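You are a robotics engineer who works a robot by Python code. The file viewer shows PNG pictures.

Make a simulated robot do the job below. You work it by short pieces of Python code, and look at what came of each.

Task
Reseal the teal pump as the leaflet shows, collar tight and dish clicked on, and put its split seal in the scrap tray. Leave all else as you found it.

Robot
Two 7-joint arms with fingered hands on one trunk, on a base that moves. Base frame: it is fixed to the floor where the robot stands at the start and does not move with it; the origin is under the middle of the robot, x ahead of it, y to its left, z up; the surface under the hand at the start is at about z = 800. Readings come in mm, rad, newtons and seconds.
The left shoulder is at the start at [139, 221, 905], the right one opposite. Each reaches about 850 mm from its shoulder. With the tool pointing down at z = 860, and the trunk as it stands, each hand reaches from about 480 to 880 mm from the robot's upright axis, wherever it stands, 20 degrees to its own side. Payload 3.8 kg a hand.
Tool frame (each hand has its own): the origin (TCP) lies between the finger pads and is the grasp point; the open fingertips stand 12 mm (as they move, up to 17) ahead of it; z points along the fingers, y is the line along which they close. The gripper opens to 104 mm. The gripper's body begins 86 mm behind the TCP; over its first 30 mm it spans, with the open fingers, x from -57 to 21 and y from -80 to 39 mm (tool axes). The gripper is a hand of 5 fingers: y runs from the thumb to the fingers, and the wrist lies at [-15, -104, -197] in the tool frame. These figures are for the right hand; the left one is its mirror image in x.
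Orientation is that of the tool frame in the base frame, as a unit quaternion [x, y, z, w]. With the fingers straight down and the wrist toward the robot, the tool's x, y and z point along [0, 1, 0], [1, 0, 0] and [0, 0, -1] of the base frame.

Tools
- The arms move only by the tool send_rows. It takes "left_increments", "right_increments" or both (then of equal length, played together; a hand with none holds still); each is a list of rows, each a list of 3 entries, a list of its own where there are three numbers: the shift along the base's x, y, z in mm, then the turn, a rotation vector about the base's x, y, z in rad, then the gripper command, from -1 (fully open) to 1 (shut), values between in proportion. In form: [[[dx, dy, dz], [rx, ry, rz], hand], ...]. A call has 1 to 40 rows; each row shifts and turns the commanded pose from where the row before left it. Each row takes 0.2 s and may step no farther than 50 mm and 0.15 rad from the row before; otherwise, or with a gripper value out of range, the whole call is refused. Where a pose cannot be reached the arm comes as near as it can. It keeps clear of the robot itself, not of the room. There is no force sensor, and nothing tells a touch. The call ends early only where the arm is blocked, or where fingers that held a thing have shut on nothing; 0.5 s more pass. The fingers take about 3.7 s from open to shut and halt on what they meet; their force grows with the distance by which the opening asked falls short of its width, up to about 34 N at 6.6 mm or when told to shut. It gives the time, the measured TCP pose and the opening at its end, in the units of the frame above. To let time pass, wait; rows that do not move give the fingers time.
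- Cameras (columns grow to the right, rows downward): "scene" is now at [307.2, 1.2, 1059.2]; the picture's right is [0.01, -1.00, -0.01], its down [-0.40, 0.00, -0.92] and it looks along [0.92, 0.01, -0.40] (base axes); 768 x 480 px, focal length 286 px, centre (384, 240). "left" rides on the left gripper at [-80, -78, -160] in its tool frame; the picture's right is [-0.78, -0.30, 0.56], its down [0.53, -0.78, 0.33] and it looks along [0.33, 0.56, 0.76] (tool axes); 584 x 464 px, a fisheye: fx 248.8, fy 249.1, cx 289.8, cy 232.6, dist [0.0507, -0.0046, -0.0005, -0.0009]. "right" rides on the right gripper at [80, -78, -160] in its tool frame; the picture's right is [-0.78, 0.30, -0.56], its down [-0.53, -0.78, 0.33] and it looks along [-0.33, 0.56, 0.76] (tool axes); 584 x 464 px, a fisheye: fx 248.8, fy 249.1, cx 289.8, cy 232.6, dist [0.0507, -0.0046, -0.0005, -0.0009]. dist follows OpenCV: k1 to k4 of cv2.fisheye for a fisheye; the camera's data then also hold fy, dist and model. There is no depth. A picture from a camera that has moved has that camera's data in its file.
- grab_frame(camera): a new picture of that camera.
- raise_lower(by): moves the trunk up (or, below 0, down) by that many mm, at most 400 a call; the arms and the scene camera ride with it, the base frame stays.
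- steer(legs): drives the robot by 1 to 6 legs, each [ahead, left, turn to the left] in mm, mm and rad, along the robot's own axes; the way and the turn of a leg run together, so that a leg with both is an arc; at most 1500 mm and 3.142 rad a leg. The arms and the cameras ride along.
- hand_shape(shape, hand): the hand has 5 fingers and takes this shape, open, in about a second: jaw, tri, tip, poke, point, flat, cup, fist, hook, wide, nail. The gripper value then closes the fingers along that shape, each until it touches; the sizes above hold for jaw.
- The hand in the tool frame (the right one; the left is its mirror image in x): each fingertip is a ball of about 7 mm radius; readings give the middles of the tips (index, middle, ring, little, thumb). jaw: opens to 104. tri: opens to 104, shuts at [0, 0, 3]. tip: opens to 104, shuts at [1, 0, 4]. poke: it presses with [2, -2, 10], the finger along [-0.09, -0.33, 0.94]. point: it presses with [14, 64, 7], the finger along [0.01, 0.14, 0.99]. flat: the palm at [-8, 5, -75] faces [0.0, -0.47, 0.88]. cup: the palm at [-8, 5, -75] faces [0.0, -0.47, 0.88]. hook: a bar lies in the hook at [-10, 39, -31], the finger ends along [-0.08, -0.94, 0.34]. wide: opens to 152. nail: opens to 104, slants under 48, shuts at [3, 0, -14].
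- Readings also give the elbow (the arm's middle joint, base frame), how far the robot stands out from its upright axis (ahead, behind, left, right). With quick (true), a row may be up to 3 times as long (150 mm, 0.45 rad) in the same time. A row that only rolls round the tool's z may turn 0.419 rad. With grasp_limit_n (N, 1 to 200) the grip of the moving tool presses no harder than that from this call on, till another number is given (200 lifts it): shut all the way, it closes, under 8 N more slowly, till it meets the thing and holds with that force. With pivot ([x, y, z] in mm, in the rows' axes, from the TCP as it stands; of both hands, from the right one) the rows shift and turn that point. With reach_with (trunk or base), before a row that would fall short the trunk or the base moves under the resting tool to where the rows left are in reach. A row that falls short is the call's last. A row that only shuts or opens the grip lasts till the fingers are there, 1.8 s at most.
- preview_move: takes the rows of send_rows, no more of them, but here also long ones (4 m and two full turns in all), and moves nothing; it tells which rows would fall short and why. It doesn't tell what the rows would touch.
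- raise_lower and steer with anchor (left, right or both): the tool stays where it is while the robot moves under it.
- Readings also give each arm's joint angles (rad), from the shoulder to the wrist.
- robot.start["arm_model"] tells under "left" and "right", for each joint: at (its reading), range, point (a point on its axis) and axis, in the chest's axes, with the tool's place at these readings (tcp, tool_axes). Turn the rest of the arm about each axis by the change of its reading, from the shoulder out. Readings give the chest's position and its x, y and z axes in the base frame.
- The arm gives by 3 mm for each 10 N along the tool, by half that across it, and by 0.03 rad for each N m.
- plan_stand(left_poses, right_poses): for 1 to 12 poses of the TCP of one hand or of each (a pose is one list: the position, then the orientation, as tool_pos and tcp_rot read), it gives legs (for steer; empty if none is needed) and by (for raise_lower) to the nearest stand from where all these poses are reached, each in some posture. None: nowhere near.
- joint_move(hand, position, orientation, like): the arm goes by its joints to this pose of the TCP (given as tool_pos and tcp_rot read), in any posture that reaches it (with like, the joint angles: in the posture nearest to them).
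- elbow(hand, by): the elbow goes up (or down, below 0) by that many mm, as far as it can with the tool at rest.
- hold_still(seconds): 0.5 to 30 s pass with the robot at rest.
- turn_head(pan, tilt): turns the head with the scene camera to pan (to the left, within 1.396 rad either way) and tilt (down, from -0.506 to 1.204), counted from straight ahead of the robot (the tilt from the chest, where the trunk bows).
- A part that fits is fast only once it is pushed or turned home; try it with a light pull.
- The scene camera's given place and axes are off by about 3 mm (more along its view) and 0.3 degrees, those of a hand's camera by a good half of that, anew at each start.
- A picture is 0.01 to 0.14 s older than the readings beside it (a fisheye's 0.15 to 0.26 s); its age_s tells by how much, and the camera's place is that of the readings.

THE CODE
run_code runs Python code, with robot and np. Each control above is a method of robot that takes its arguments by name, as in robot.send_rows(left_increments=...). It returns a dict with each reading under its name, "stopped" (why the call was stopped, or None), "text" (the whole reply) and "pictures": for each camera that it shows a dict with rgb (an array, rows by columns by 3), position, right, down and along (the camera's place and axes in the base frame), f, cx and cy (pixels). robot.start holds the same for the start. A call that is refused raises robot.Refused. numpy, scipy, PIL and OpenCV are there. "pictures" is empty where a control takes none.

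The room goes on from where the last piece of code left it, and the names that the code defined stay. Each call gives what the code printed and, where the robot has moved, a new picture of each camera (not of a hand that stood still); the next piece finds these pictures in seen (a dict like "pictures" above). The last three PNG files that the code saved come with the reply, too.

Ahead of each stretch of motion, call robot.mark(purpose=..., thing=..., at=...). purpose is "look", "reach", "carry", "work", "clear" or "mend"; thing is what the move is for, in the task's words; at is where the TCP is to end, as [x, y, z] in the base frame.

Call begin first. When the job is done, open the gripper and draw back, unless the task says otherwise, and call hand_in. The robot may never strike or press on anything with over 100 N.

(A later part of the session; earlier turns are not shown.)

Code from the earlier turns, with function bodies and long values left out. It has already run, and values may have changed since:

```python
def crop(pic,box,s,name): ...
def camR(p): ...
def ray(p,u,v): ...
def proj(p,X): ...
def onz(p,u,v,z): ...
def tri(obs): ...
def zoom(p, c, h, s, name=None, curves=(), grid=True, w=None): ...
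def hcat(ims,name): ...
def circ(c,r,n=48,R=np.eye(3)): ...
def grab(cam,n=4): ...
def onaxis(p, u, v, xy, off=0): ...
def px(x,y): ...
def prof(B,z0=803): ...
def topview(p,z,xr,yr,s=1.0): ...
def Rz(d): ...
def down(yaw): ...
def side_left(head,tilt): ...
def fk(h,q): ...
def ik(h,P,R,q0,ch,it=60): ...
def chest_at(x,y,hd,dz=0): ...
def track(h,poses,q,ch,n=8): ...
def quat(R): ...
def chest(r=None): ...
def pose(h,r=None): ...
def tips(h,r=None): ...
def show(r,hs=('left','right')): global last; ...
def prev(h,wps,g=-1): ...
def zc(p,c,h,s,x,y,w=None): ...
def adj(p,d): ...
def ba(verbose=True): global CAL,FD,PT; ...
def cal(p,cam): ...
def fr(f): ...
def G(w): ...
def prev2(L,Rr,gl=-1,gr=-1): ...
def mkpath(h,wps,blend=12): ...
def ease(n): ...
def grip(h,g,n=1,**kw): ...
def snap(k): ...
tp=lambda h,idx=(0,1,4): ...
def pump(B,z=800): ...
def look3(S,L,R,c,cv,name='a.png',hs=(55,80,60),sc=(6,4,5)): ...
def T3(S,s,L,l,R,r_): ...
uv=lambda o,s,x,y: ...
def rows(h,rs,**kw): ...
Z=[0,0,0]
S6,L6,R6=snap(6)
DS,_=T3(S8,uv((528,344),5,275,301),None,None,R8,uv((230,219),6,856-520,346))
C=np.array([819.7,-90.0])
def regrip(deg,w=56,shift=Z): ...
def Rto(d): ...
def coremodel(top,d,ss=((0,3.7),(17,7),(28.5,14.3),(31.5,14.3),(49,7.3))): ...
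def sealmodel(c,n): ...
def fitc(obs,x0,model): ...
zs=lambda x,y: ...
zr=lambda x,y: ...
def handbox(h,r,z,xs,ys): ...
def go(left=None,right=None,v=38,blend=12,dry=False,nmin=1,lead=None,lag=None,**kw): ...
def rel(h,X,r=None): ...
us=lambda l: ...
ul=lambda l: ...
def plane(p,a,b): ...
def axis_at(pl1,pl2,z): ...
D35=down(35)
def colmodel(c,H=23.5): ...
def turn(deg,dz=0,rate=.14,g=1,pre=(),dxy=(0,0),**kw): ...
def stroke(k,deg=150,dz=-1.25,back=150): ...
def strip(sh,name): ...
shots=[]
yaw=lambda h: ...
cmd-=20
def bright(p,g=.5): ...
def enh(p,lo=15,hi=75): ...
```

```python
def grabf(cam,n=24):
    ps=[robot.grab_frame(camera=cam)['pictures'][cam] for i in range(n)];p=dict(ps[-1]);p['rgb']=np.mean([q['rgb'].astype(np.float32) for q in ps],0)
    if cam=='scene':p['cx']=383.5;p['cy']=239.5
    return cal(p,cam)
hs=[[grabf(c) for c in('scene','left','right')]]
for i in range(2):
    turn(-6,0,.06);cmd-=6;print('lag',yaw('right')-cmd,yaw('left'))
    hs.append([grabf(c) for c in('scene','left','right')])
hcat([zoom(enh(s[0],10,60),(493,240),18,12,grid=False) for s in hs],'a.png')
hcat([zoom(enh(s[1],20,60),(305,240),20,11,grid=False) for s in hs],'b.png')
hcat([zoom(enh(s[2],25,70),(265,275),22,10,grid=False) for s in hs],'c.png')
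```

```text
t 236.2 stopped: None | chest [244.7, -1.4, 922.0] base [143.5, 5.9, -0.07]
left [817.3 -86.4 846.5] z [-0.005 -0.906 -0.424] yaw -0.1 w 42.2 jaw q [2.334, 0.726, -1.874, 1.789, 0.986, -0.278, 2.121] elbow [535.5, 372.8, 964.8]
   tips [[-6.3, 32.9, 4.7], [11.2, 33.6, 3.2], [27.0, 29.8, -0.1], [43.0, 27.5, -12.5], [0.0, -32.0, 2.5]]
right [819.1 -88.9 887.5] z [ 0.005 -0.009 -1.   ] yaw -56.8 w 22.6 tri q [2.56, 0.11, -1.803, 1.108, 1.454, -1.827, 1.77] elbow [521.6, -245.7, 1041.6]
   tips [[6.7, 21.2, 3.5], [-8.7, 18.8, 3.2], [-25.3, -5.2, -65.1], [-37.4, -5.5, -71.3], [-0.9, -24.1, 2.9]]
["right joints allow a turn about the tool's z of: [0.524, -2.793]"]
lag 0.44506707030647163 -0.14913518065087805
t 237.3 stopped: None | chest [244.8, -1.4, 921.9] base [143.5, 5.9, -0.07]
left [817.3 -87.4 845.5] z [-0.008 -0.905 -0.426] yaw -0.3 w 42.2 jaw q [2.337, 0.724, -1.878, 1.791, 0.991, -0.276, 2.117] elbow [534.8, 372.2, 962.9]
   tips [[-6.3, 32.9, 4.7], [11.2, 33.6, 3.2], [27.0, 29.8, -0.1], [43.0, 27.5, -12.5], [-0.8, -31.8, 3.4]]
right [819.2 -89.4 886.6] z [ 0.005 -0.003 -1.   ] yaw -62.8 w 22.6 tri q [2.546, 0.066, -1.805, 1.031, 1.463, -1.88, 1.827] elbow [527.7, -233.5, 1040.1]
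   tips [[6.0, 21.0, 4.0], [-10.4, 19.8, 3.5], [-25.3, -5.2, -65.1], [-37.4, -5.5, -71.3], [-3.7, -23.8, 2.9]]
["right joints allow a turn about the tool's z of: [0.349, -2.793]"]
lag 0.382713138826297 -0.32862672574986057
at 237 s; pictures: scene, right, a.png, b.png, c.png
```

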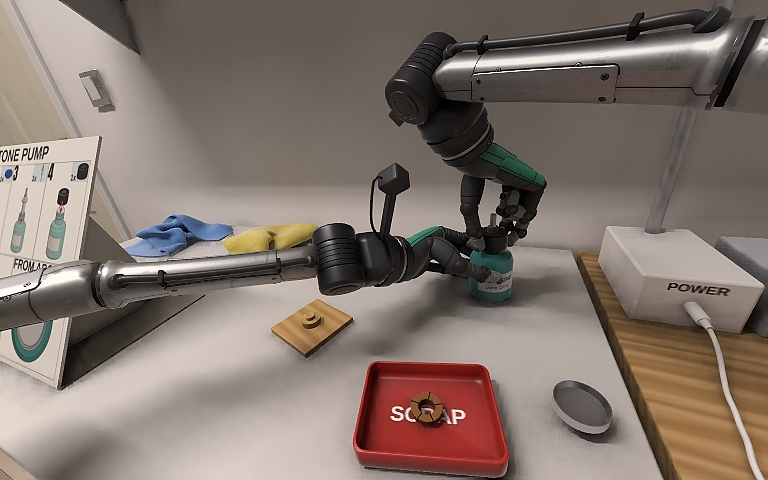

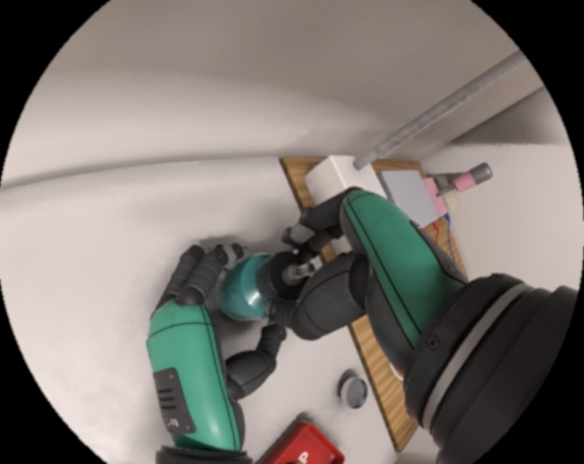

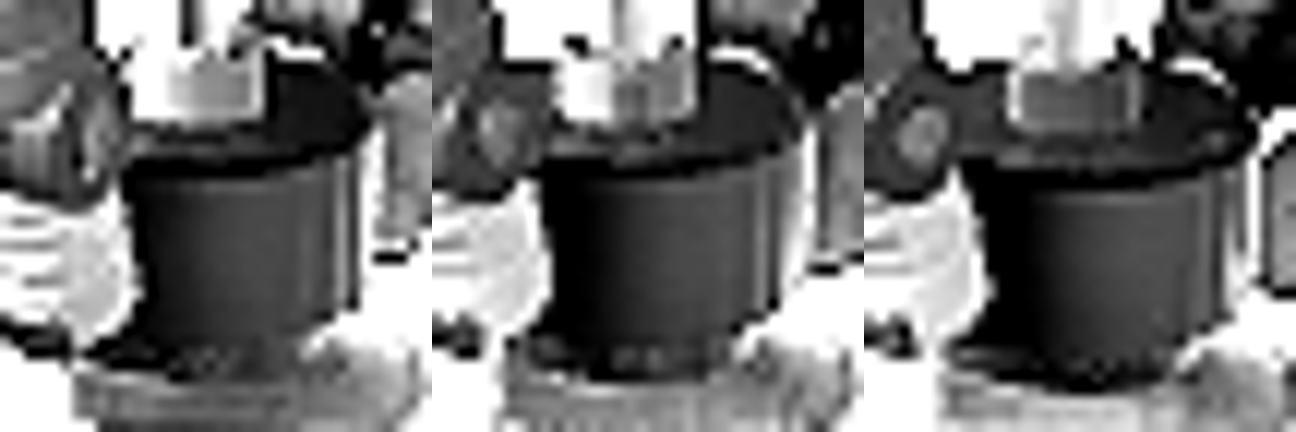

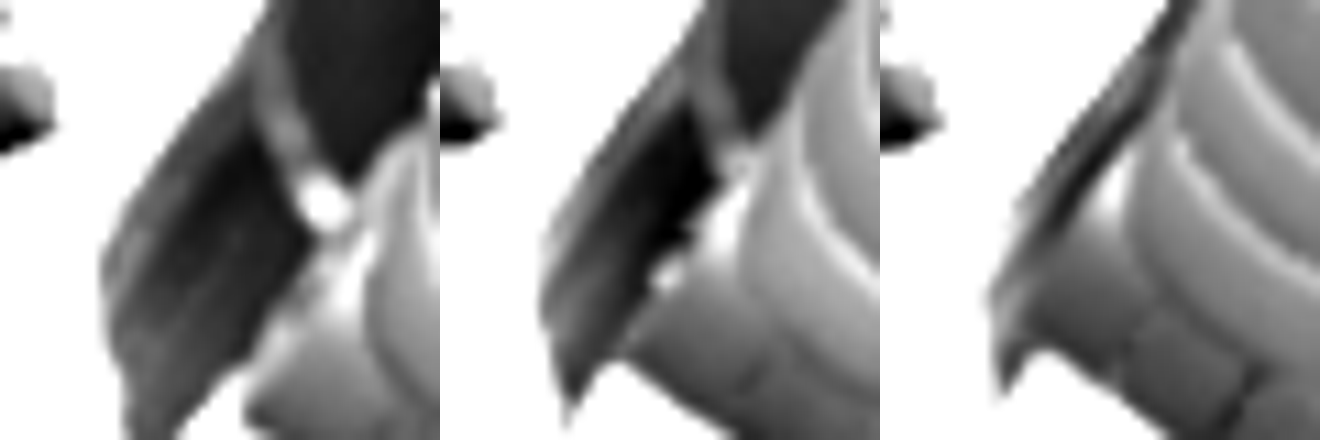

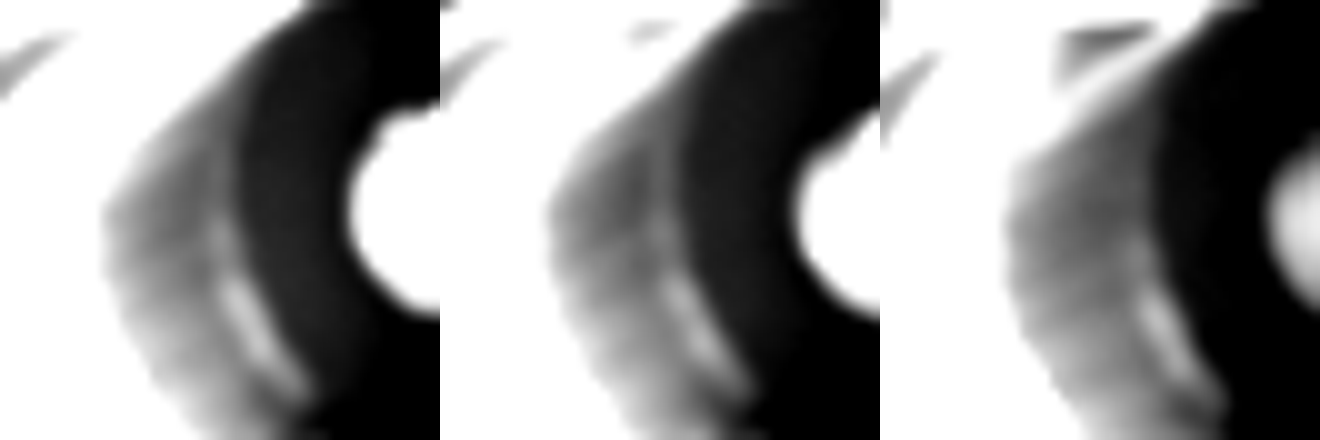

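```python
turn(-12,0,.06);cmd-=12;print('lag',yaw('right')-cmd,yaw('left'))
hs.append([grabf(c) for c in('scene','left','right')])
hcat([zoom(enh(s[0],10,60),(493,240),18,12,grid=False) for s in hs],'a.png')
hcat([zoom(enh(s[2],25,90),(278,275),30,7,grid=False) for s in hs],'c.png')
u8=lambda p:{**p,'rgb':p['rgb'].round().astype(np.uint8)}
hcat([zoom(u8(s[0]),(491,255),52,7,w=28) for s in hs],'b.png')
```

```text
t 238.9 stopped: None | chest [244.9, -1.4, 921.9] base [143.5, 5.9, -0.07]
left [816.8 -87.5 845.4] z [-0.015 -0.904 -0.427] yaw -0.8 w 42.2 jaw q [2.342, 0.723, -1.883, 1.789, 1.0, -0.269, 2.108] elbow [535.0, 372.2, 961.8]
   tips [[-6.2, 32.3, 3.8], [11.2, 33.6, 3.2], [27.0, 29.8, -0.1], [43.0, 27.5, -12.5], [1.0, -32.5, 3.0]]
right [819.2 -89.5 886.4] z [ 0.005 -0.007 -1.   ] yaw -74.5 w 22.6 tri q [2.517, -0.033, -1.812, 0.855, 1.471, -1.981, 1.929] elbow [530.7, -206.3, 1028.9]
   tips [[6.9, 20.4, 4.7], [-12.7, 19.7, 3.7], [-25.3, -5.2, -65.1], [-37.4, -5.5, -71.3], [-4.8, -23.6, 3.5]]
["right joints allow a turn about the tool's z of: [0.175, -2.967]"]
lag 0.7141523587485494 -0.8013446557255084
at 239 s; pictures: scene, right, a.png, c.png, b.png
```

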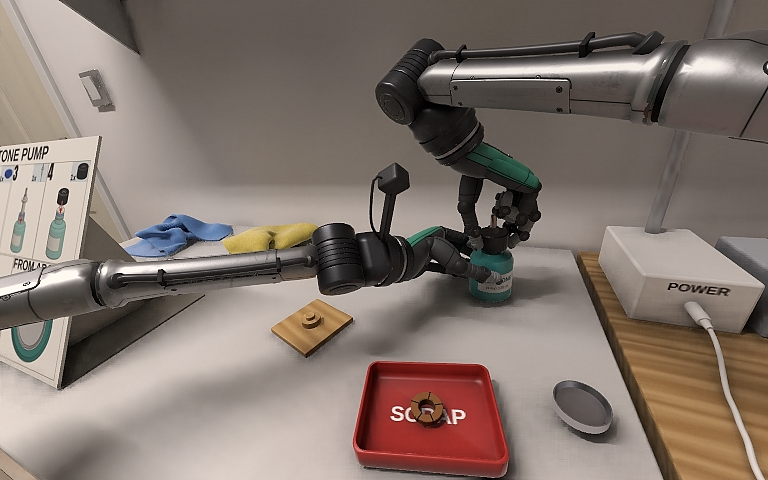

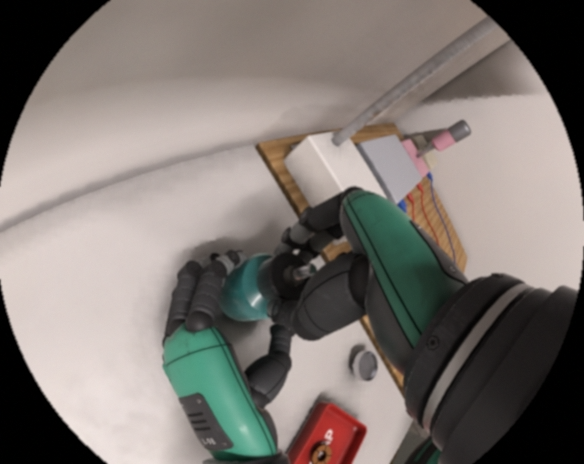

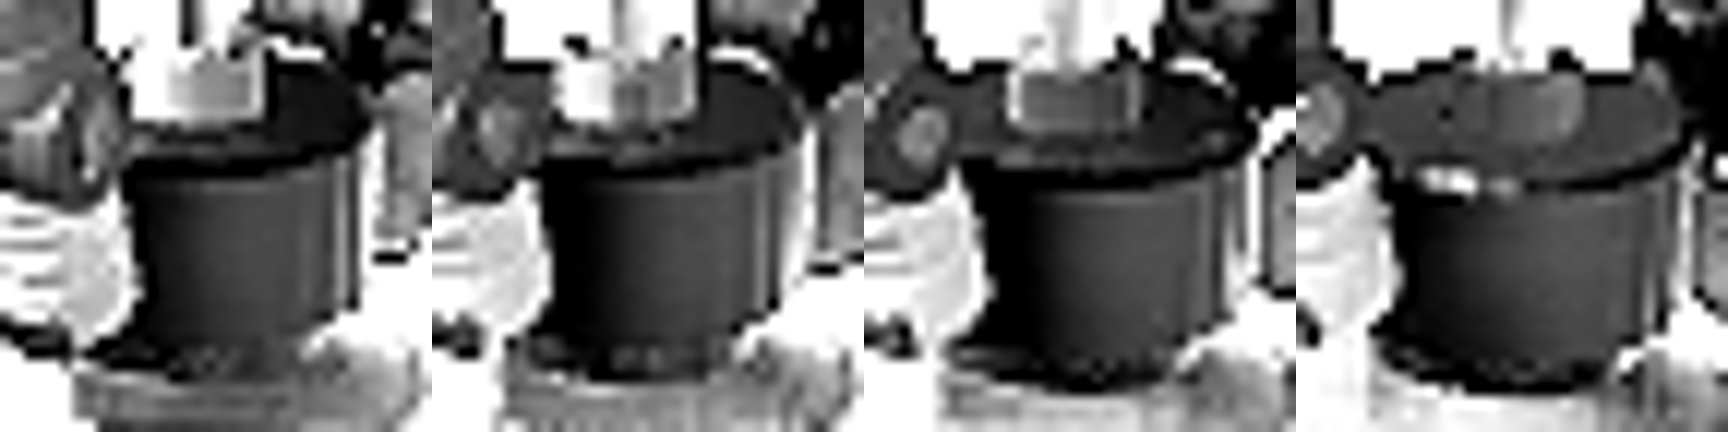

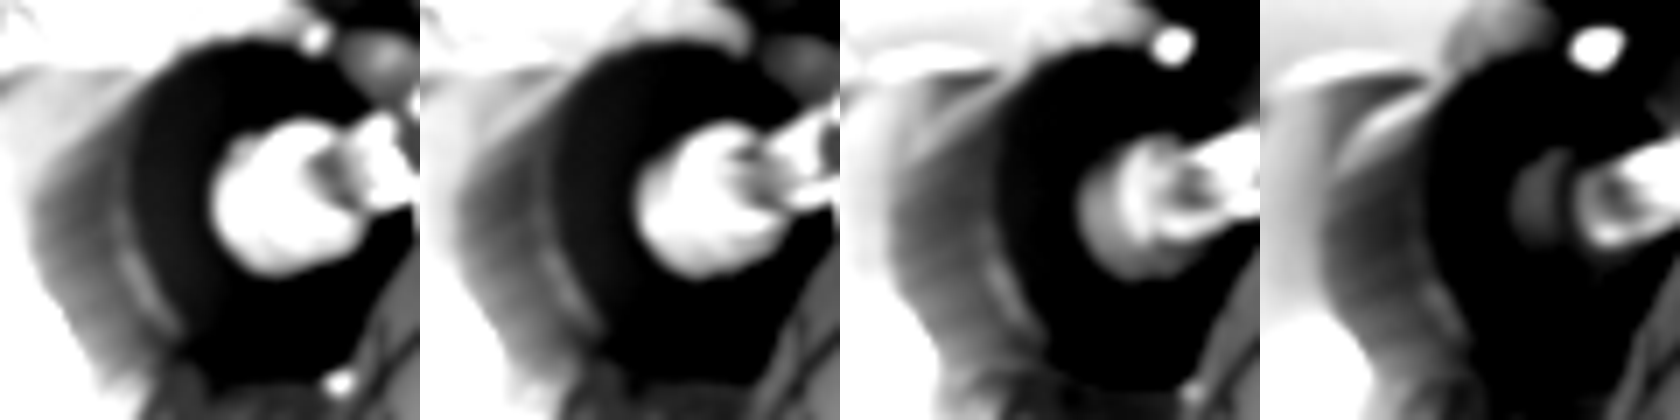

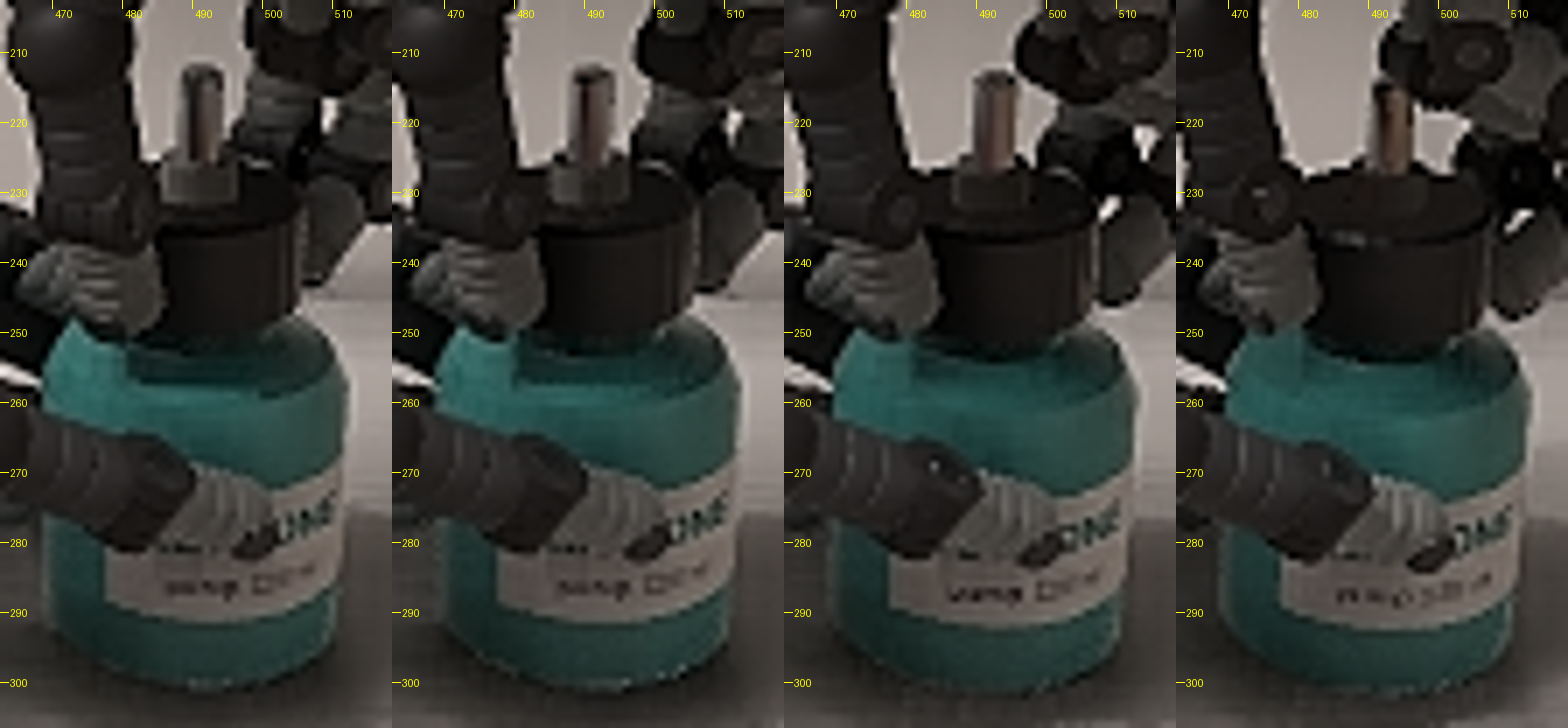

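```python
regrip(135,54);cmd+=135
S71,L71,R71=snap(71)
grip('right',1)
robot.mark(purpose="work",thing="collar",at=pose('right')[0].tolist())
hs=[[grabf(c,12) for c in('scene','left','right')]];print('lag0',yaw('right')-cmd,yaw('left'))
for i in range(2):
    turn(-15,0,.06);cmd-=15;print('lag',yaw('right')-cmd,yaw('left'))
    hs.append([grabf(c,12) for c in('scene','left','right')])
hcat([zoom(enh(s[1],20,70),(325,252),36,7,grid=False) for s in hs],'a.png')
hcat([zoom(S6,(491,256),52,7,w=28),zoom(S71,(491,255),52,7,w=28)]+[zoom(u8(s[0]),(491,255),52,7,w=28) for s in hs],'b.png')
```

```text
t 243.3 stopped: None | chest [244.8, -1.5, 921.8] base [143.5, 5.9, -0.07]
left [817.8 -86.9 845.7] z [-0.004 -0.905 -0.424] yaw -0.1 w 42.1 jaw q [2.327, 0.724, -1.866, 1.792, 0.97, -0.288, 2.129] elbow [537.1, 370.8, 961.5]
   tips [[-5.8, 33.0, 4.4], [11.4, 33.1, 3.4], [27.0, 29.8, -0.1], [43.0, 27.5, -12.5], [-1.6, -31.5, 3.2]]
right [817.7 -89.4 888.7] z [ 0.005  0.003 -1.   ] yaw 60.0 w 54.1 tri q [2.267, 0.499, -1.363, 1.208, 1.873, -1.318, -0.36] elbow [519.5, -355.0, 968.7]
   tips [[8.2, 35.1, 4.0], [-8.8, 34.2, 3.8], [-24.7, -6.7, -55.9], [-37.1, -8.2, -62.0], [0.2, -34.5, 2.6]]
["right joints allow a turn about the tool's z of: [2.618, -0.698]"]
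t 245.2 stopped: None | chest [244.8, -1.5, 921.8] base [143.5, 5.9, -0.07]
right [818.6 -90.5 887.8] z [ 0.005  0.003 -1.   ] yaw 59.7 w 28.4 tri q [2.267, 0.497, -1.363, 1.204, 1.871, -1.318, -0.358] elbow [519.4, -358.3, 968.9]
   tips [[10.0, 21.3, 3.6], [-8.8, 21.4, 3.5], [-24.6, -6.4, -61.4], [-36.1, -7.0, -65.9], [0.5, -24.0, 3.0]]
["right joints allow a turn about the tool's z of: [2.618, -0.698]"]
lag0 -0.0685539068042047 -0.13035094515854917
t 247.1 stopped: None | chest [244.6, -1.3, 921.9] base [143.5, 6.0, -0.07]
left [816.3 -86.8 845. ] z [-0.012 -0.906 -0.424] yaw -0.6 w 42.4 jaw q [2.34, 0.721, -1.885, 1.785, 1.0, -0.269, 2.108] elbow [538.3, 372.9, 963.5]
   tips [[-5.8, 33.0, 4.4], [11.2, 33.8, 4.2], [27.0, 29.8, -0.1], [43.0, 27.5, -12.5], [-0.2, -31.5, 2.6]]
right [817.3 -88.1 888. ] z [ 0.001  0.002 -1.   ] yaw 45.3 w 24.5 tri q [2.318, 0.543, -1.436, 1.333, 1.756, -1.239, -0.028] elbow [511.1, -369.0, 975.5]
   tips [[9.7, 20.5, 3.2], [-11.9, 21.0, 4.5], [-25.0, -3.5, -66.0], [-37.3, -5.6, -71.4], [-4.5, -22.9, 2.3]]
["right joints allow a turn about the tool's z of: [2.269, -1.047]"]
lag 0.5331828475255236 -0.6463948452684264
t 248.9 stopped: None | chest [244.6, -1.4, 922.0] base [143.5, 5.9, -0.07]
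left [816.7 -86.9 846.4] z [-0.021 -0.905 -0.424] yaw -1.2 w 42.9 jaw q [2.353, 0.719, -1.899, 1.784, 1.025, -0.253, 2.093] elbow [534.4, 371.3, 966.8]
   tips [[-5.8, 33.0, 4.4], [10.2, 34.3, 4.4], [26.9, 31.7, -0.4], [43.0, 27.5, -12.5], [0.7, -30.9, 3.4]]
right [817.4 -87.8 887.8] z [-0.001  0.003 -1.   ] yaw 31.0 w 24.5 tri q [2.365, 0.555, -1.491, 1.422, 1.616, -1.23, 0.307] elbow [507.5, -370.3, 987.9]
   tips [[7.7, 20.1, 3.4], [-9.7, 21.1, 3.9], [-25.0, -3.5, -66.0], [-37.3, -5.6, -71.4], [-4.6, -24.4, 2.3]]
["right joints allow a turn about the tool's z of: [2.094, -1.222]"]
lag 1.2221252572667716 -1.1614460781920624
at 249 s; pictures: scene, right, a.png, b.png
```

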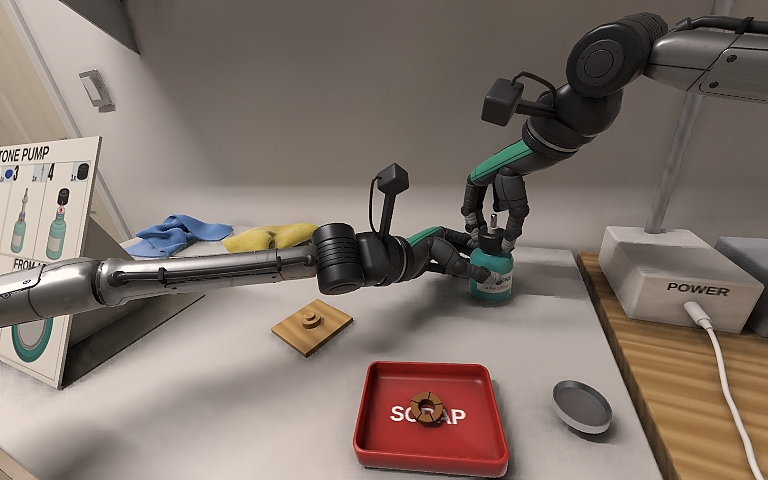

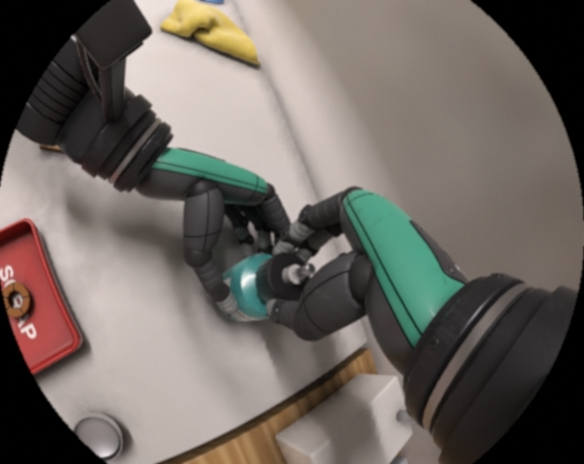

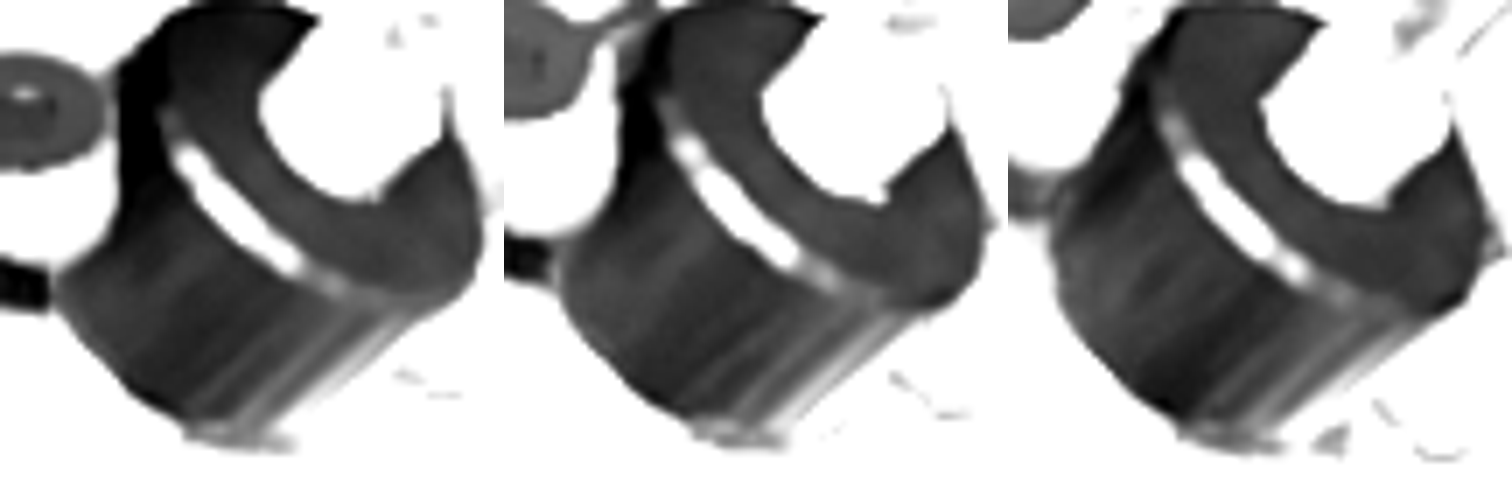

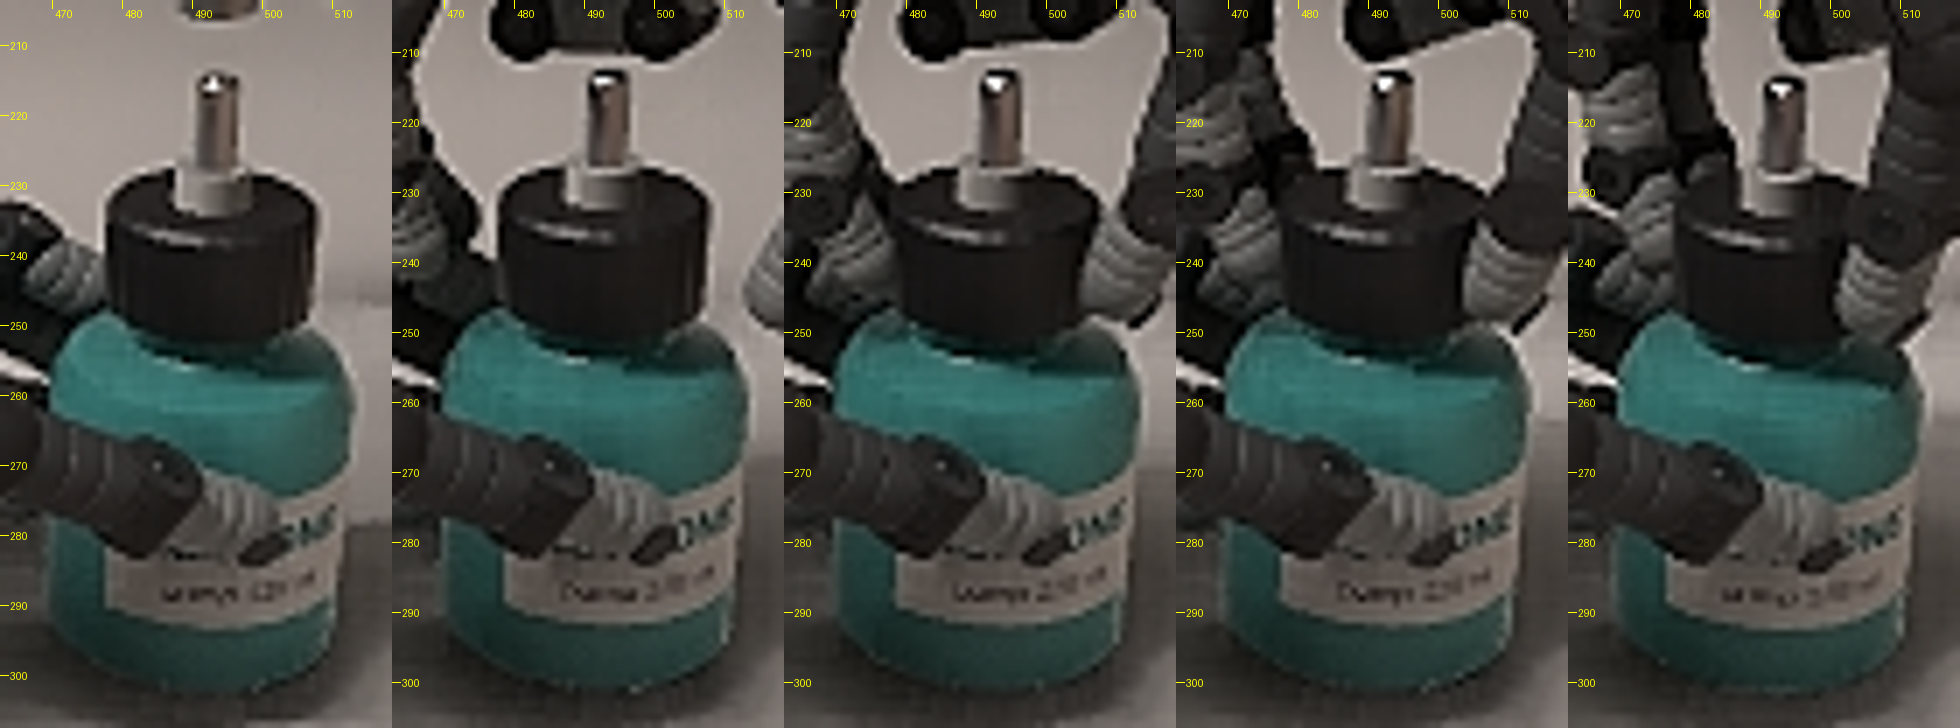

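```python
turn(-7,0,.05);cmd-=7;print('lag',yaw('right')-cmd,yaw('left'))
hs.append([grabf(c,12) for c in('scene','left','right')])
hcat([zoom(enh(s[1],25,85),(328,258),26,9,grid=False) for s in hs],'a.png')
hcat([zoom(u8(s[0]),(491,255),52,7,w=28) for s in hs],'b.png')
```

```text
t 250.0 stopped: None | chest [245.8, -1.1, 922.6] base [143.5, 5.9, -0.07]
left [816.6 -86.4 846.9] z [-0.02  -0.906 -0.422] yaw -1.1 w 43.0 jaw q [2.353, 0.723, -1.895, 1.787, 1.019, -0.253, 2.093] elbow [536.6, 372.4, 964.3]
   tips [[-5.8, 33.0, 4.4], [11.1, 34.2, 4.2], [26.8, 30.6, 1.3], [43.0, 27.5, -12.5], [0.7, -30.9, 3.4]]
right [818.8 -90.  886.9] z [ 0.002  0.003 -1.   ] yaw 24.2 w 23.6 tri q [2.412, 0.553, -1.546, 1.452, 1.576, -1.229, 0.464] elbow [503.6, -369.8, 997.3]
   tips [[7.2, 21.5, 3.8], [-10.9, 19.8, 2.9], [-25.0, -3.5, -66.0], [-37.3, -5.6, -71.4], [-3.6, -24.0, 2.6]]
["right joints allow a turn about the tool's z of: [1.92, -1.396]"]
lag 1.3779793031260255 -1.1192428546900381
at 250 s; pictures: scene, right, a.png, b.png
```

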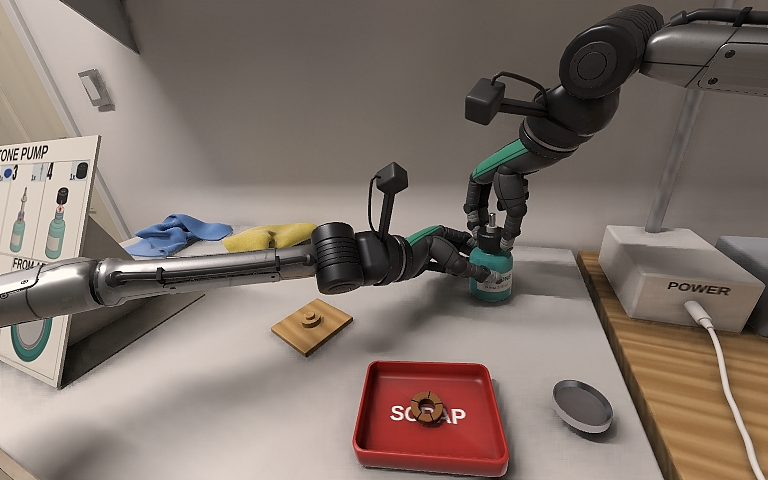

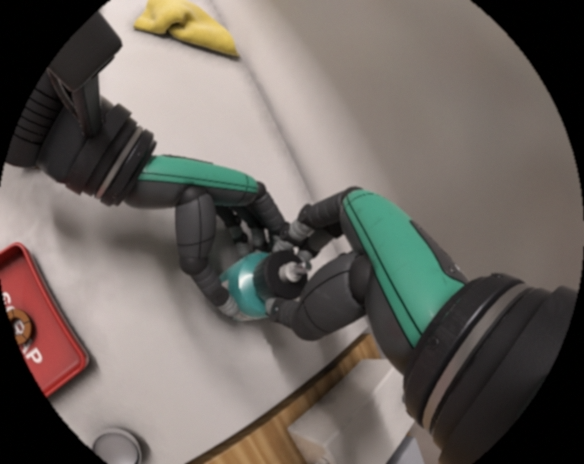

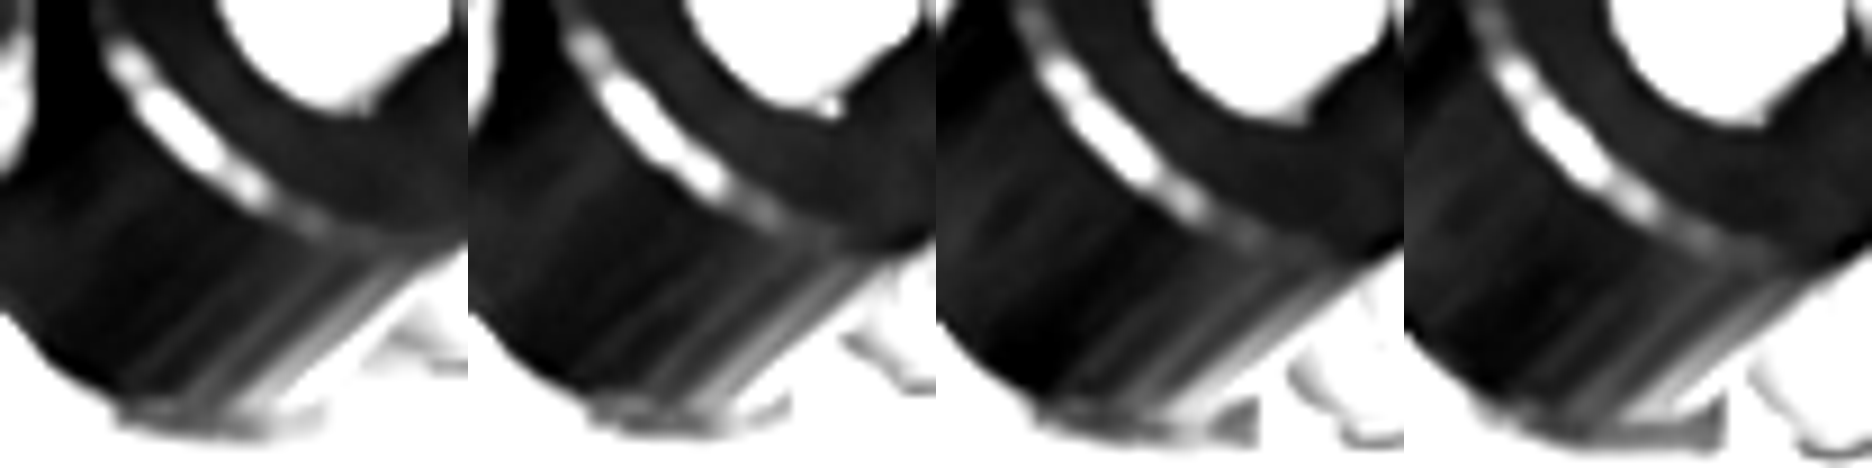

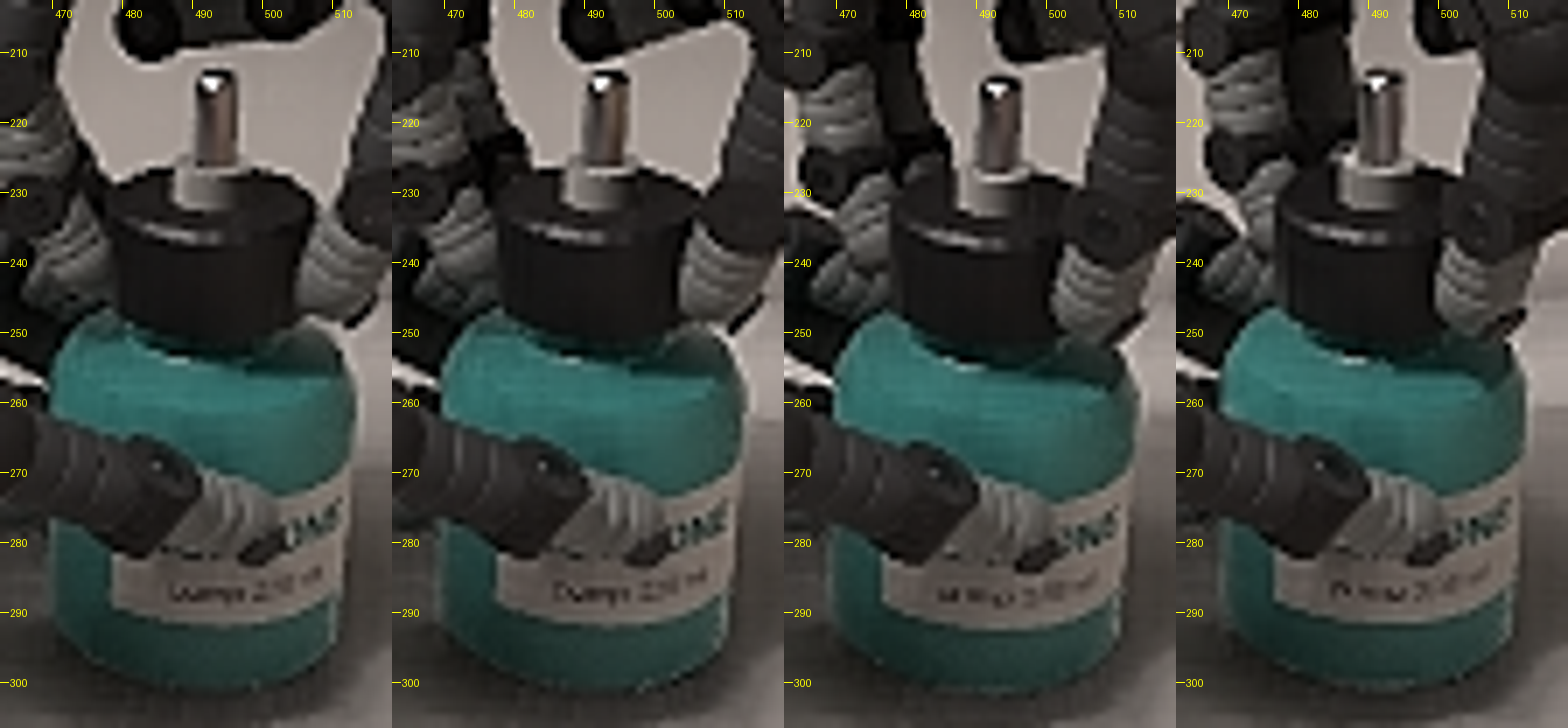

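```python
robot.mark(purpose="clear",thing="collar",at=[818,-89,945])
grip('right',G(56))
robot.mark(purpose="reach",thing="dish",at=[620.8,-122.5,821.3])
go(right=[([818,-89,948],down(28),G(58)),([745,-110,945],D35,G(62)),([626,-122,875],D35),([620.8,-122.5,840],D35)],blend=6)
S72,L72,R72=snap(72)
look3(S72,L72,None,[*C,905],[],'a.png',hs=(30,45,45),sc=(12,8,7))
look3(S72,None,R72,DS,[circ(DS,21.2)],'b.png',hs=(55,40,45),sc=(6,8,7))
```

```text
t 251.7 stopped: None | chest [245.8, -1.2, 922.6] base [143.4, 5.9, -0.07]
right [818.6 -87.7 889. ] z [ 0.003  0.005 -1.   ] yaw 23.1 w 56.0 tri q [2.417, 0.548, -1.55, 1.454, 1.567, -1.232, 0.489] elbow [503.2, -369.0, 999.8]
   tips [[8.8, 35.1, 4.8], [-9.7, 35.4, 4.5], [-25.4, -7.0, -56.2], [-35.6, -8.7, -62.2], [0.0, -35.7, 3.3]]
["right joints allow a turn about the tool's z of: [1.92, -1.396]"]
t 254.3 stopped: None | chest [244.4, -1.1, 923.8] base [143.5, 5.9, -0.07]
right [ 620.9 -123.8  839.2] z [-0.001 -0.002 -1.   ] yaw 34.6 w 59.7 tri q [2.388, 1.094, -1.457, 2.3, 1.607, -1.23, 0.611] elbow [397.7, -479.1, 957.9]
   tips [[9.4, 37.7, 4.4], [-8.2, 37.1, 3.8], [-25.4, -7.0, -56.2], [-36.4, -8.1, -61.6], [0.3, -38.0, 2.8]]
["right joints allow a turn about the tool's z of: [2.618, -3.316]"]
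scene crop origin [471. 195.] scale 12 x offset 0
left crop origin [306. 181.] scale 8 x offset 528
scene crop origin [541. 348.] scale 6 x offset 0
right crop origin [239. 234.] scale 7 x offset 492
at 254 s; pictures: scene, right, a.png, b.png
```

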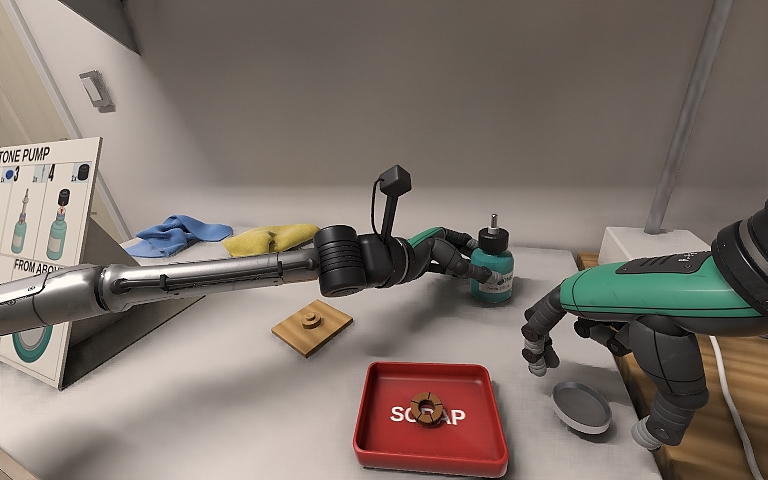

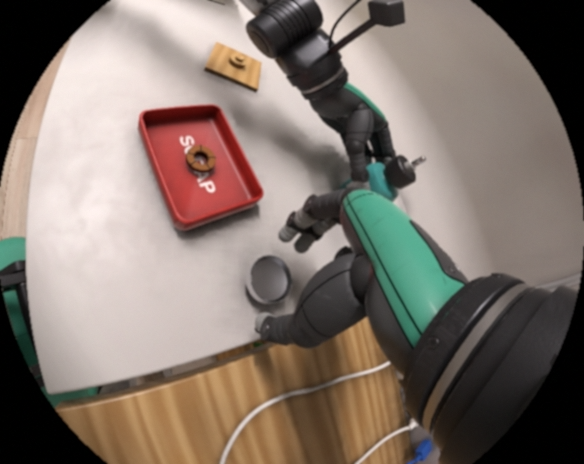

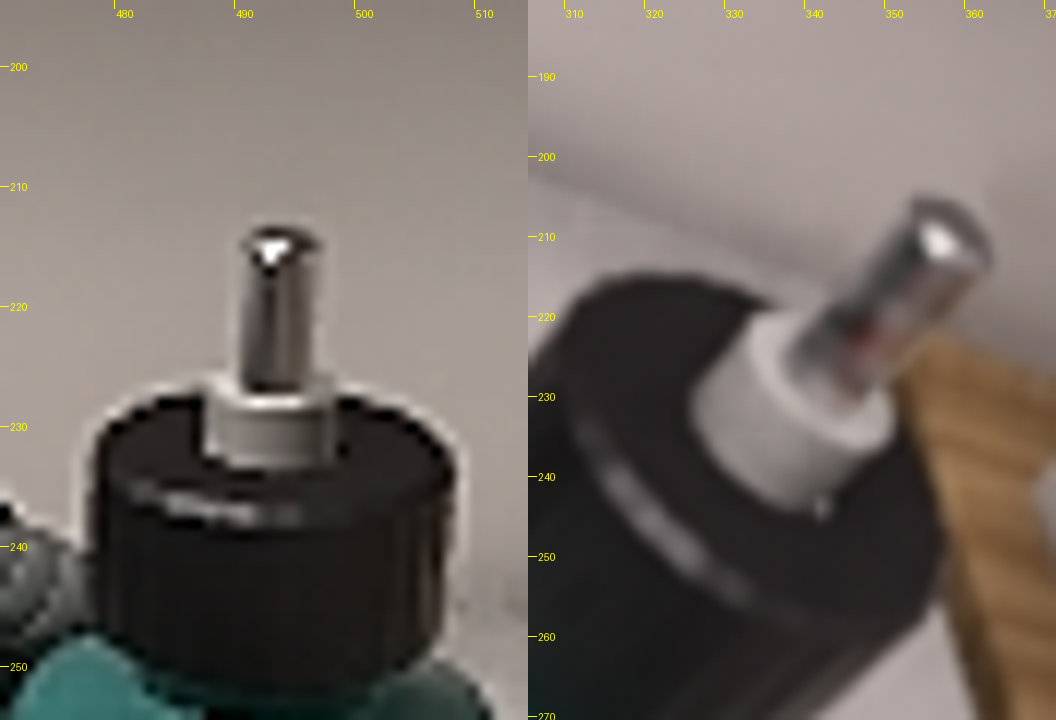

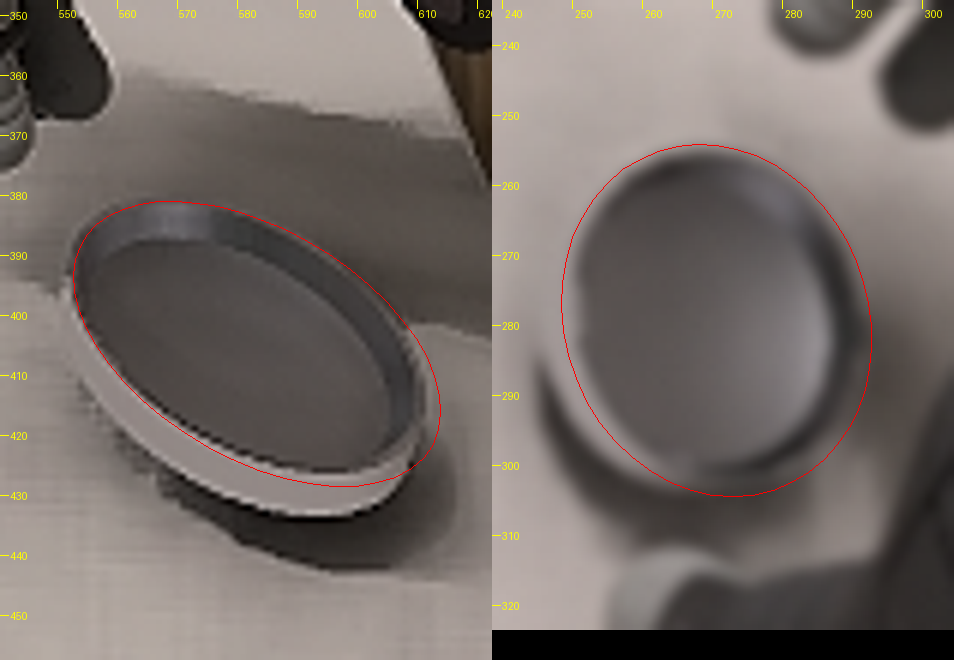

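```python
rows('right',[([0,.3,-4],Z,G(56)),([0,.4,-6],Z,G(52)),([0,0,-4],Z,G(50)),([0,0,-2],Z,G(50))])
print(tips('right').round(1))
if abs(pose('right')[0][2]-822.7)<1.4:
    grip('right',1,grasp_limit_n=26)
    robot.mark(purpose="carry",thing="dish",at=[818,-89,935])
    rows('right',[([0,0,d],Z,1) for d in (3,5,4)])
S73,L73,R73=snap(73)
P,R=pose('right')
look3(S73,None,R73,P,[circ(P+[1,.7,-.7],21.2)],'b.png',hs=(55,40,45),sc=(6,8,7))
```

```text
t 255.3 stopped: None | chest [244.4, -1.1, 923.8] base [143.5, 5.9, -0.07]
left [816.6 -86.9 845.6] z [-0.001 -0.904 -0.427] yaw -0.0 w 42.7 jaw q [2.314, 0.726, -1.854, 1.792, 0.949, -0.293, 2.14] elbow [537.3, 374.1, 958.4]
   tips [[-5.2, 32.3, 3.2], [10.3, 32.7, 2.5], [27.4, 28.9, 0.6], [43.0, 27.5, -12.5], [0.2, -31.5, 3.5]]
right [ 621.5 -123.   824.4] z [-0.001 -0.002 -1.   ] yaw 34.6 w 49.6 tri q [2.36, 1.101, -1.475, 2.32, 1.566, -1.208, 0.621] elbow [396.6, -482.0, 955.3]
   tips [[8.6, 31.3, 4.0], [-8.5, 32.2, 4.0], [-24.9, -6.6, -54.6], [-36.4, -8.1, -61.6], [-0.7, -32.8, 3.2]]
["right joints allow a turn about the tool's z of: [2.618, -3.491]"]
[[ 642.4  -98.2  820.3]
 [ 652.8 -111.7  820.4]
 [ 630.2 -147.2  879. ]
 [ 635.5 -157.5  886. ]
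 [ 594.9 -142.2  821.3]]
scene crop origin [544. 347.] scale 6 x offset 0
right crop origin [249. 231.] scale 7 x offset 492
at 255 s; pictures: scene, right, b.png
```

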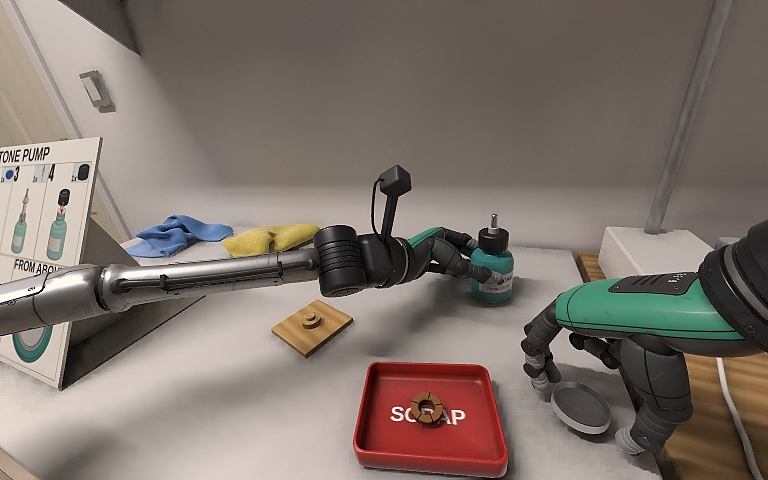

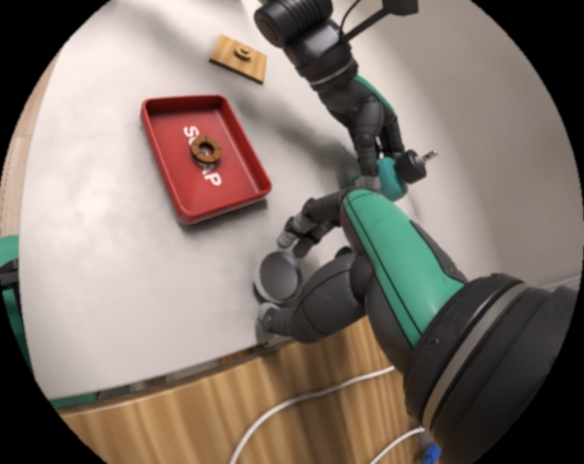

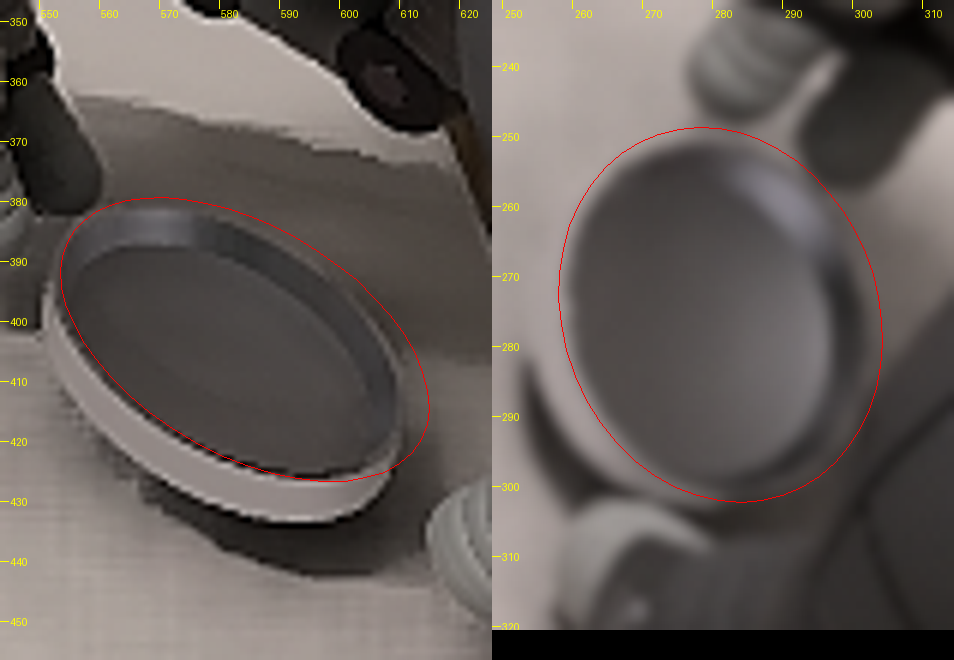

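```python
rows('right',[([-.3,.4,-2],Z,G(47)),(Z,Z,1)],grasp_limit_n=26)
robot.mark(purpose="carry",thing="dish",at=[818,-89,935])
rows('right',[([0,0,d],Z,1) for d in (3,6,5)])
S74,L74,R74=snap(74)
P,R=pose('right')
look3(S74,None,R74,P,[circ(P+[1,.7,0],21.2)],'b.png',hs=(55,40,45),sc=(6,8,7))
```

```text
t 257.0 stopped: None | chest [244.4, -1.1, 923.8] base [143.5, 5.9, -0.07]
left [816.5 -86.8 845.6] z [ 0.001 -0.905 -0.426] yaw 0.1 w 42.7 jaw q [2.314, 0.726, -1.854, 1.792, 0.949, -0.293, 2.14] elbow [537.3, 374.1, 958.4]
   tips [[-5.2, 32.3, 3.2], [10.3, 32.7, 2.5], [27.4, 28.9, 0.6], [43.0, 27.5, -12.5], [0.2, -31.5, 3.5]]
right [ 619.7 -122.4  822.7] z [-0.001 -0.002 -1.   ] yaw 34.6 w 32.2 tri q [2.356, 1.105, -1.477, 2.327, 1.562, -1.206, 0.625] elbow [398.2, -481.0, 957.0]
   tips [[9.1, 22.7, 2.7], [-9.2, 23.8, 4.3], [-25.1, -7.3, -61.4], [-35.9, -7.6, -67.4], [-0.6, -24.1, 2.9]]
["right joints allow a turn about the tool's z of: [2.618, -3.491]"]
t 258.1 stopped: None | chest [244.4, -1.1, 923.8] base [143.5, 5.9, -0.07]
left [816.6 -86.9 845.6] z [-0.001 -0.904 -0.427] yaw -0.0 w 42.7 jaw q [2.313, 0.726, -1.854, 1.792, 0.949, -0.293, 2.14] elbow [537.3, 374.1, 958.4]
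   tips [[-5.2, 32.3, 3.2], [10.3, 32.7, 2.5], [27.4, 28.9, 0.6], [43.0, 27.5, -12.5], [0.2, -31.5, 3.5]]
right [ 619.7 -121.4  835.6] z [-0.001 -0.002 -1.   ] yaw 34.6 w 31.2 tri q [2.372, 1.091, -1.452, 2.306, 1.593, -1.229, 0.62] elbow [397.5, -480.8, 958.4]
   tips [[8.2, 22.2, 4.2], [-9.2, 23.8, 4.3], [-25.0, -4.1, -67.1], [-36.3, -5.1, -70.9], [-0.6, -24.1, 2.9]]
["right joints allow a turn about the tool's z of: [2.618, -3.316]"]
scene crop origin [545. 339.] scale 6 x offset 0
right crop origin [250. 233.] scale 7 x offset 492
at 258 s; pictures: scene, right, b.png
```

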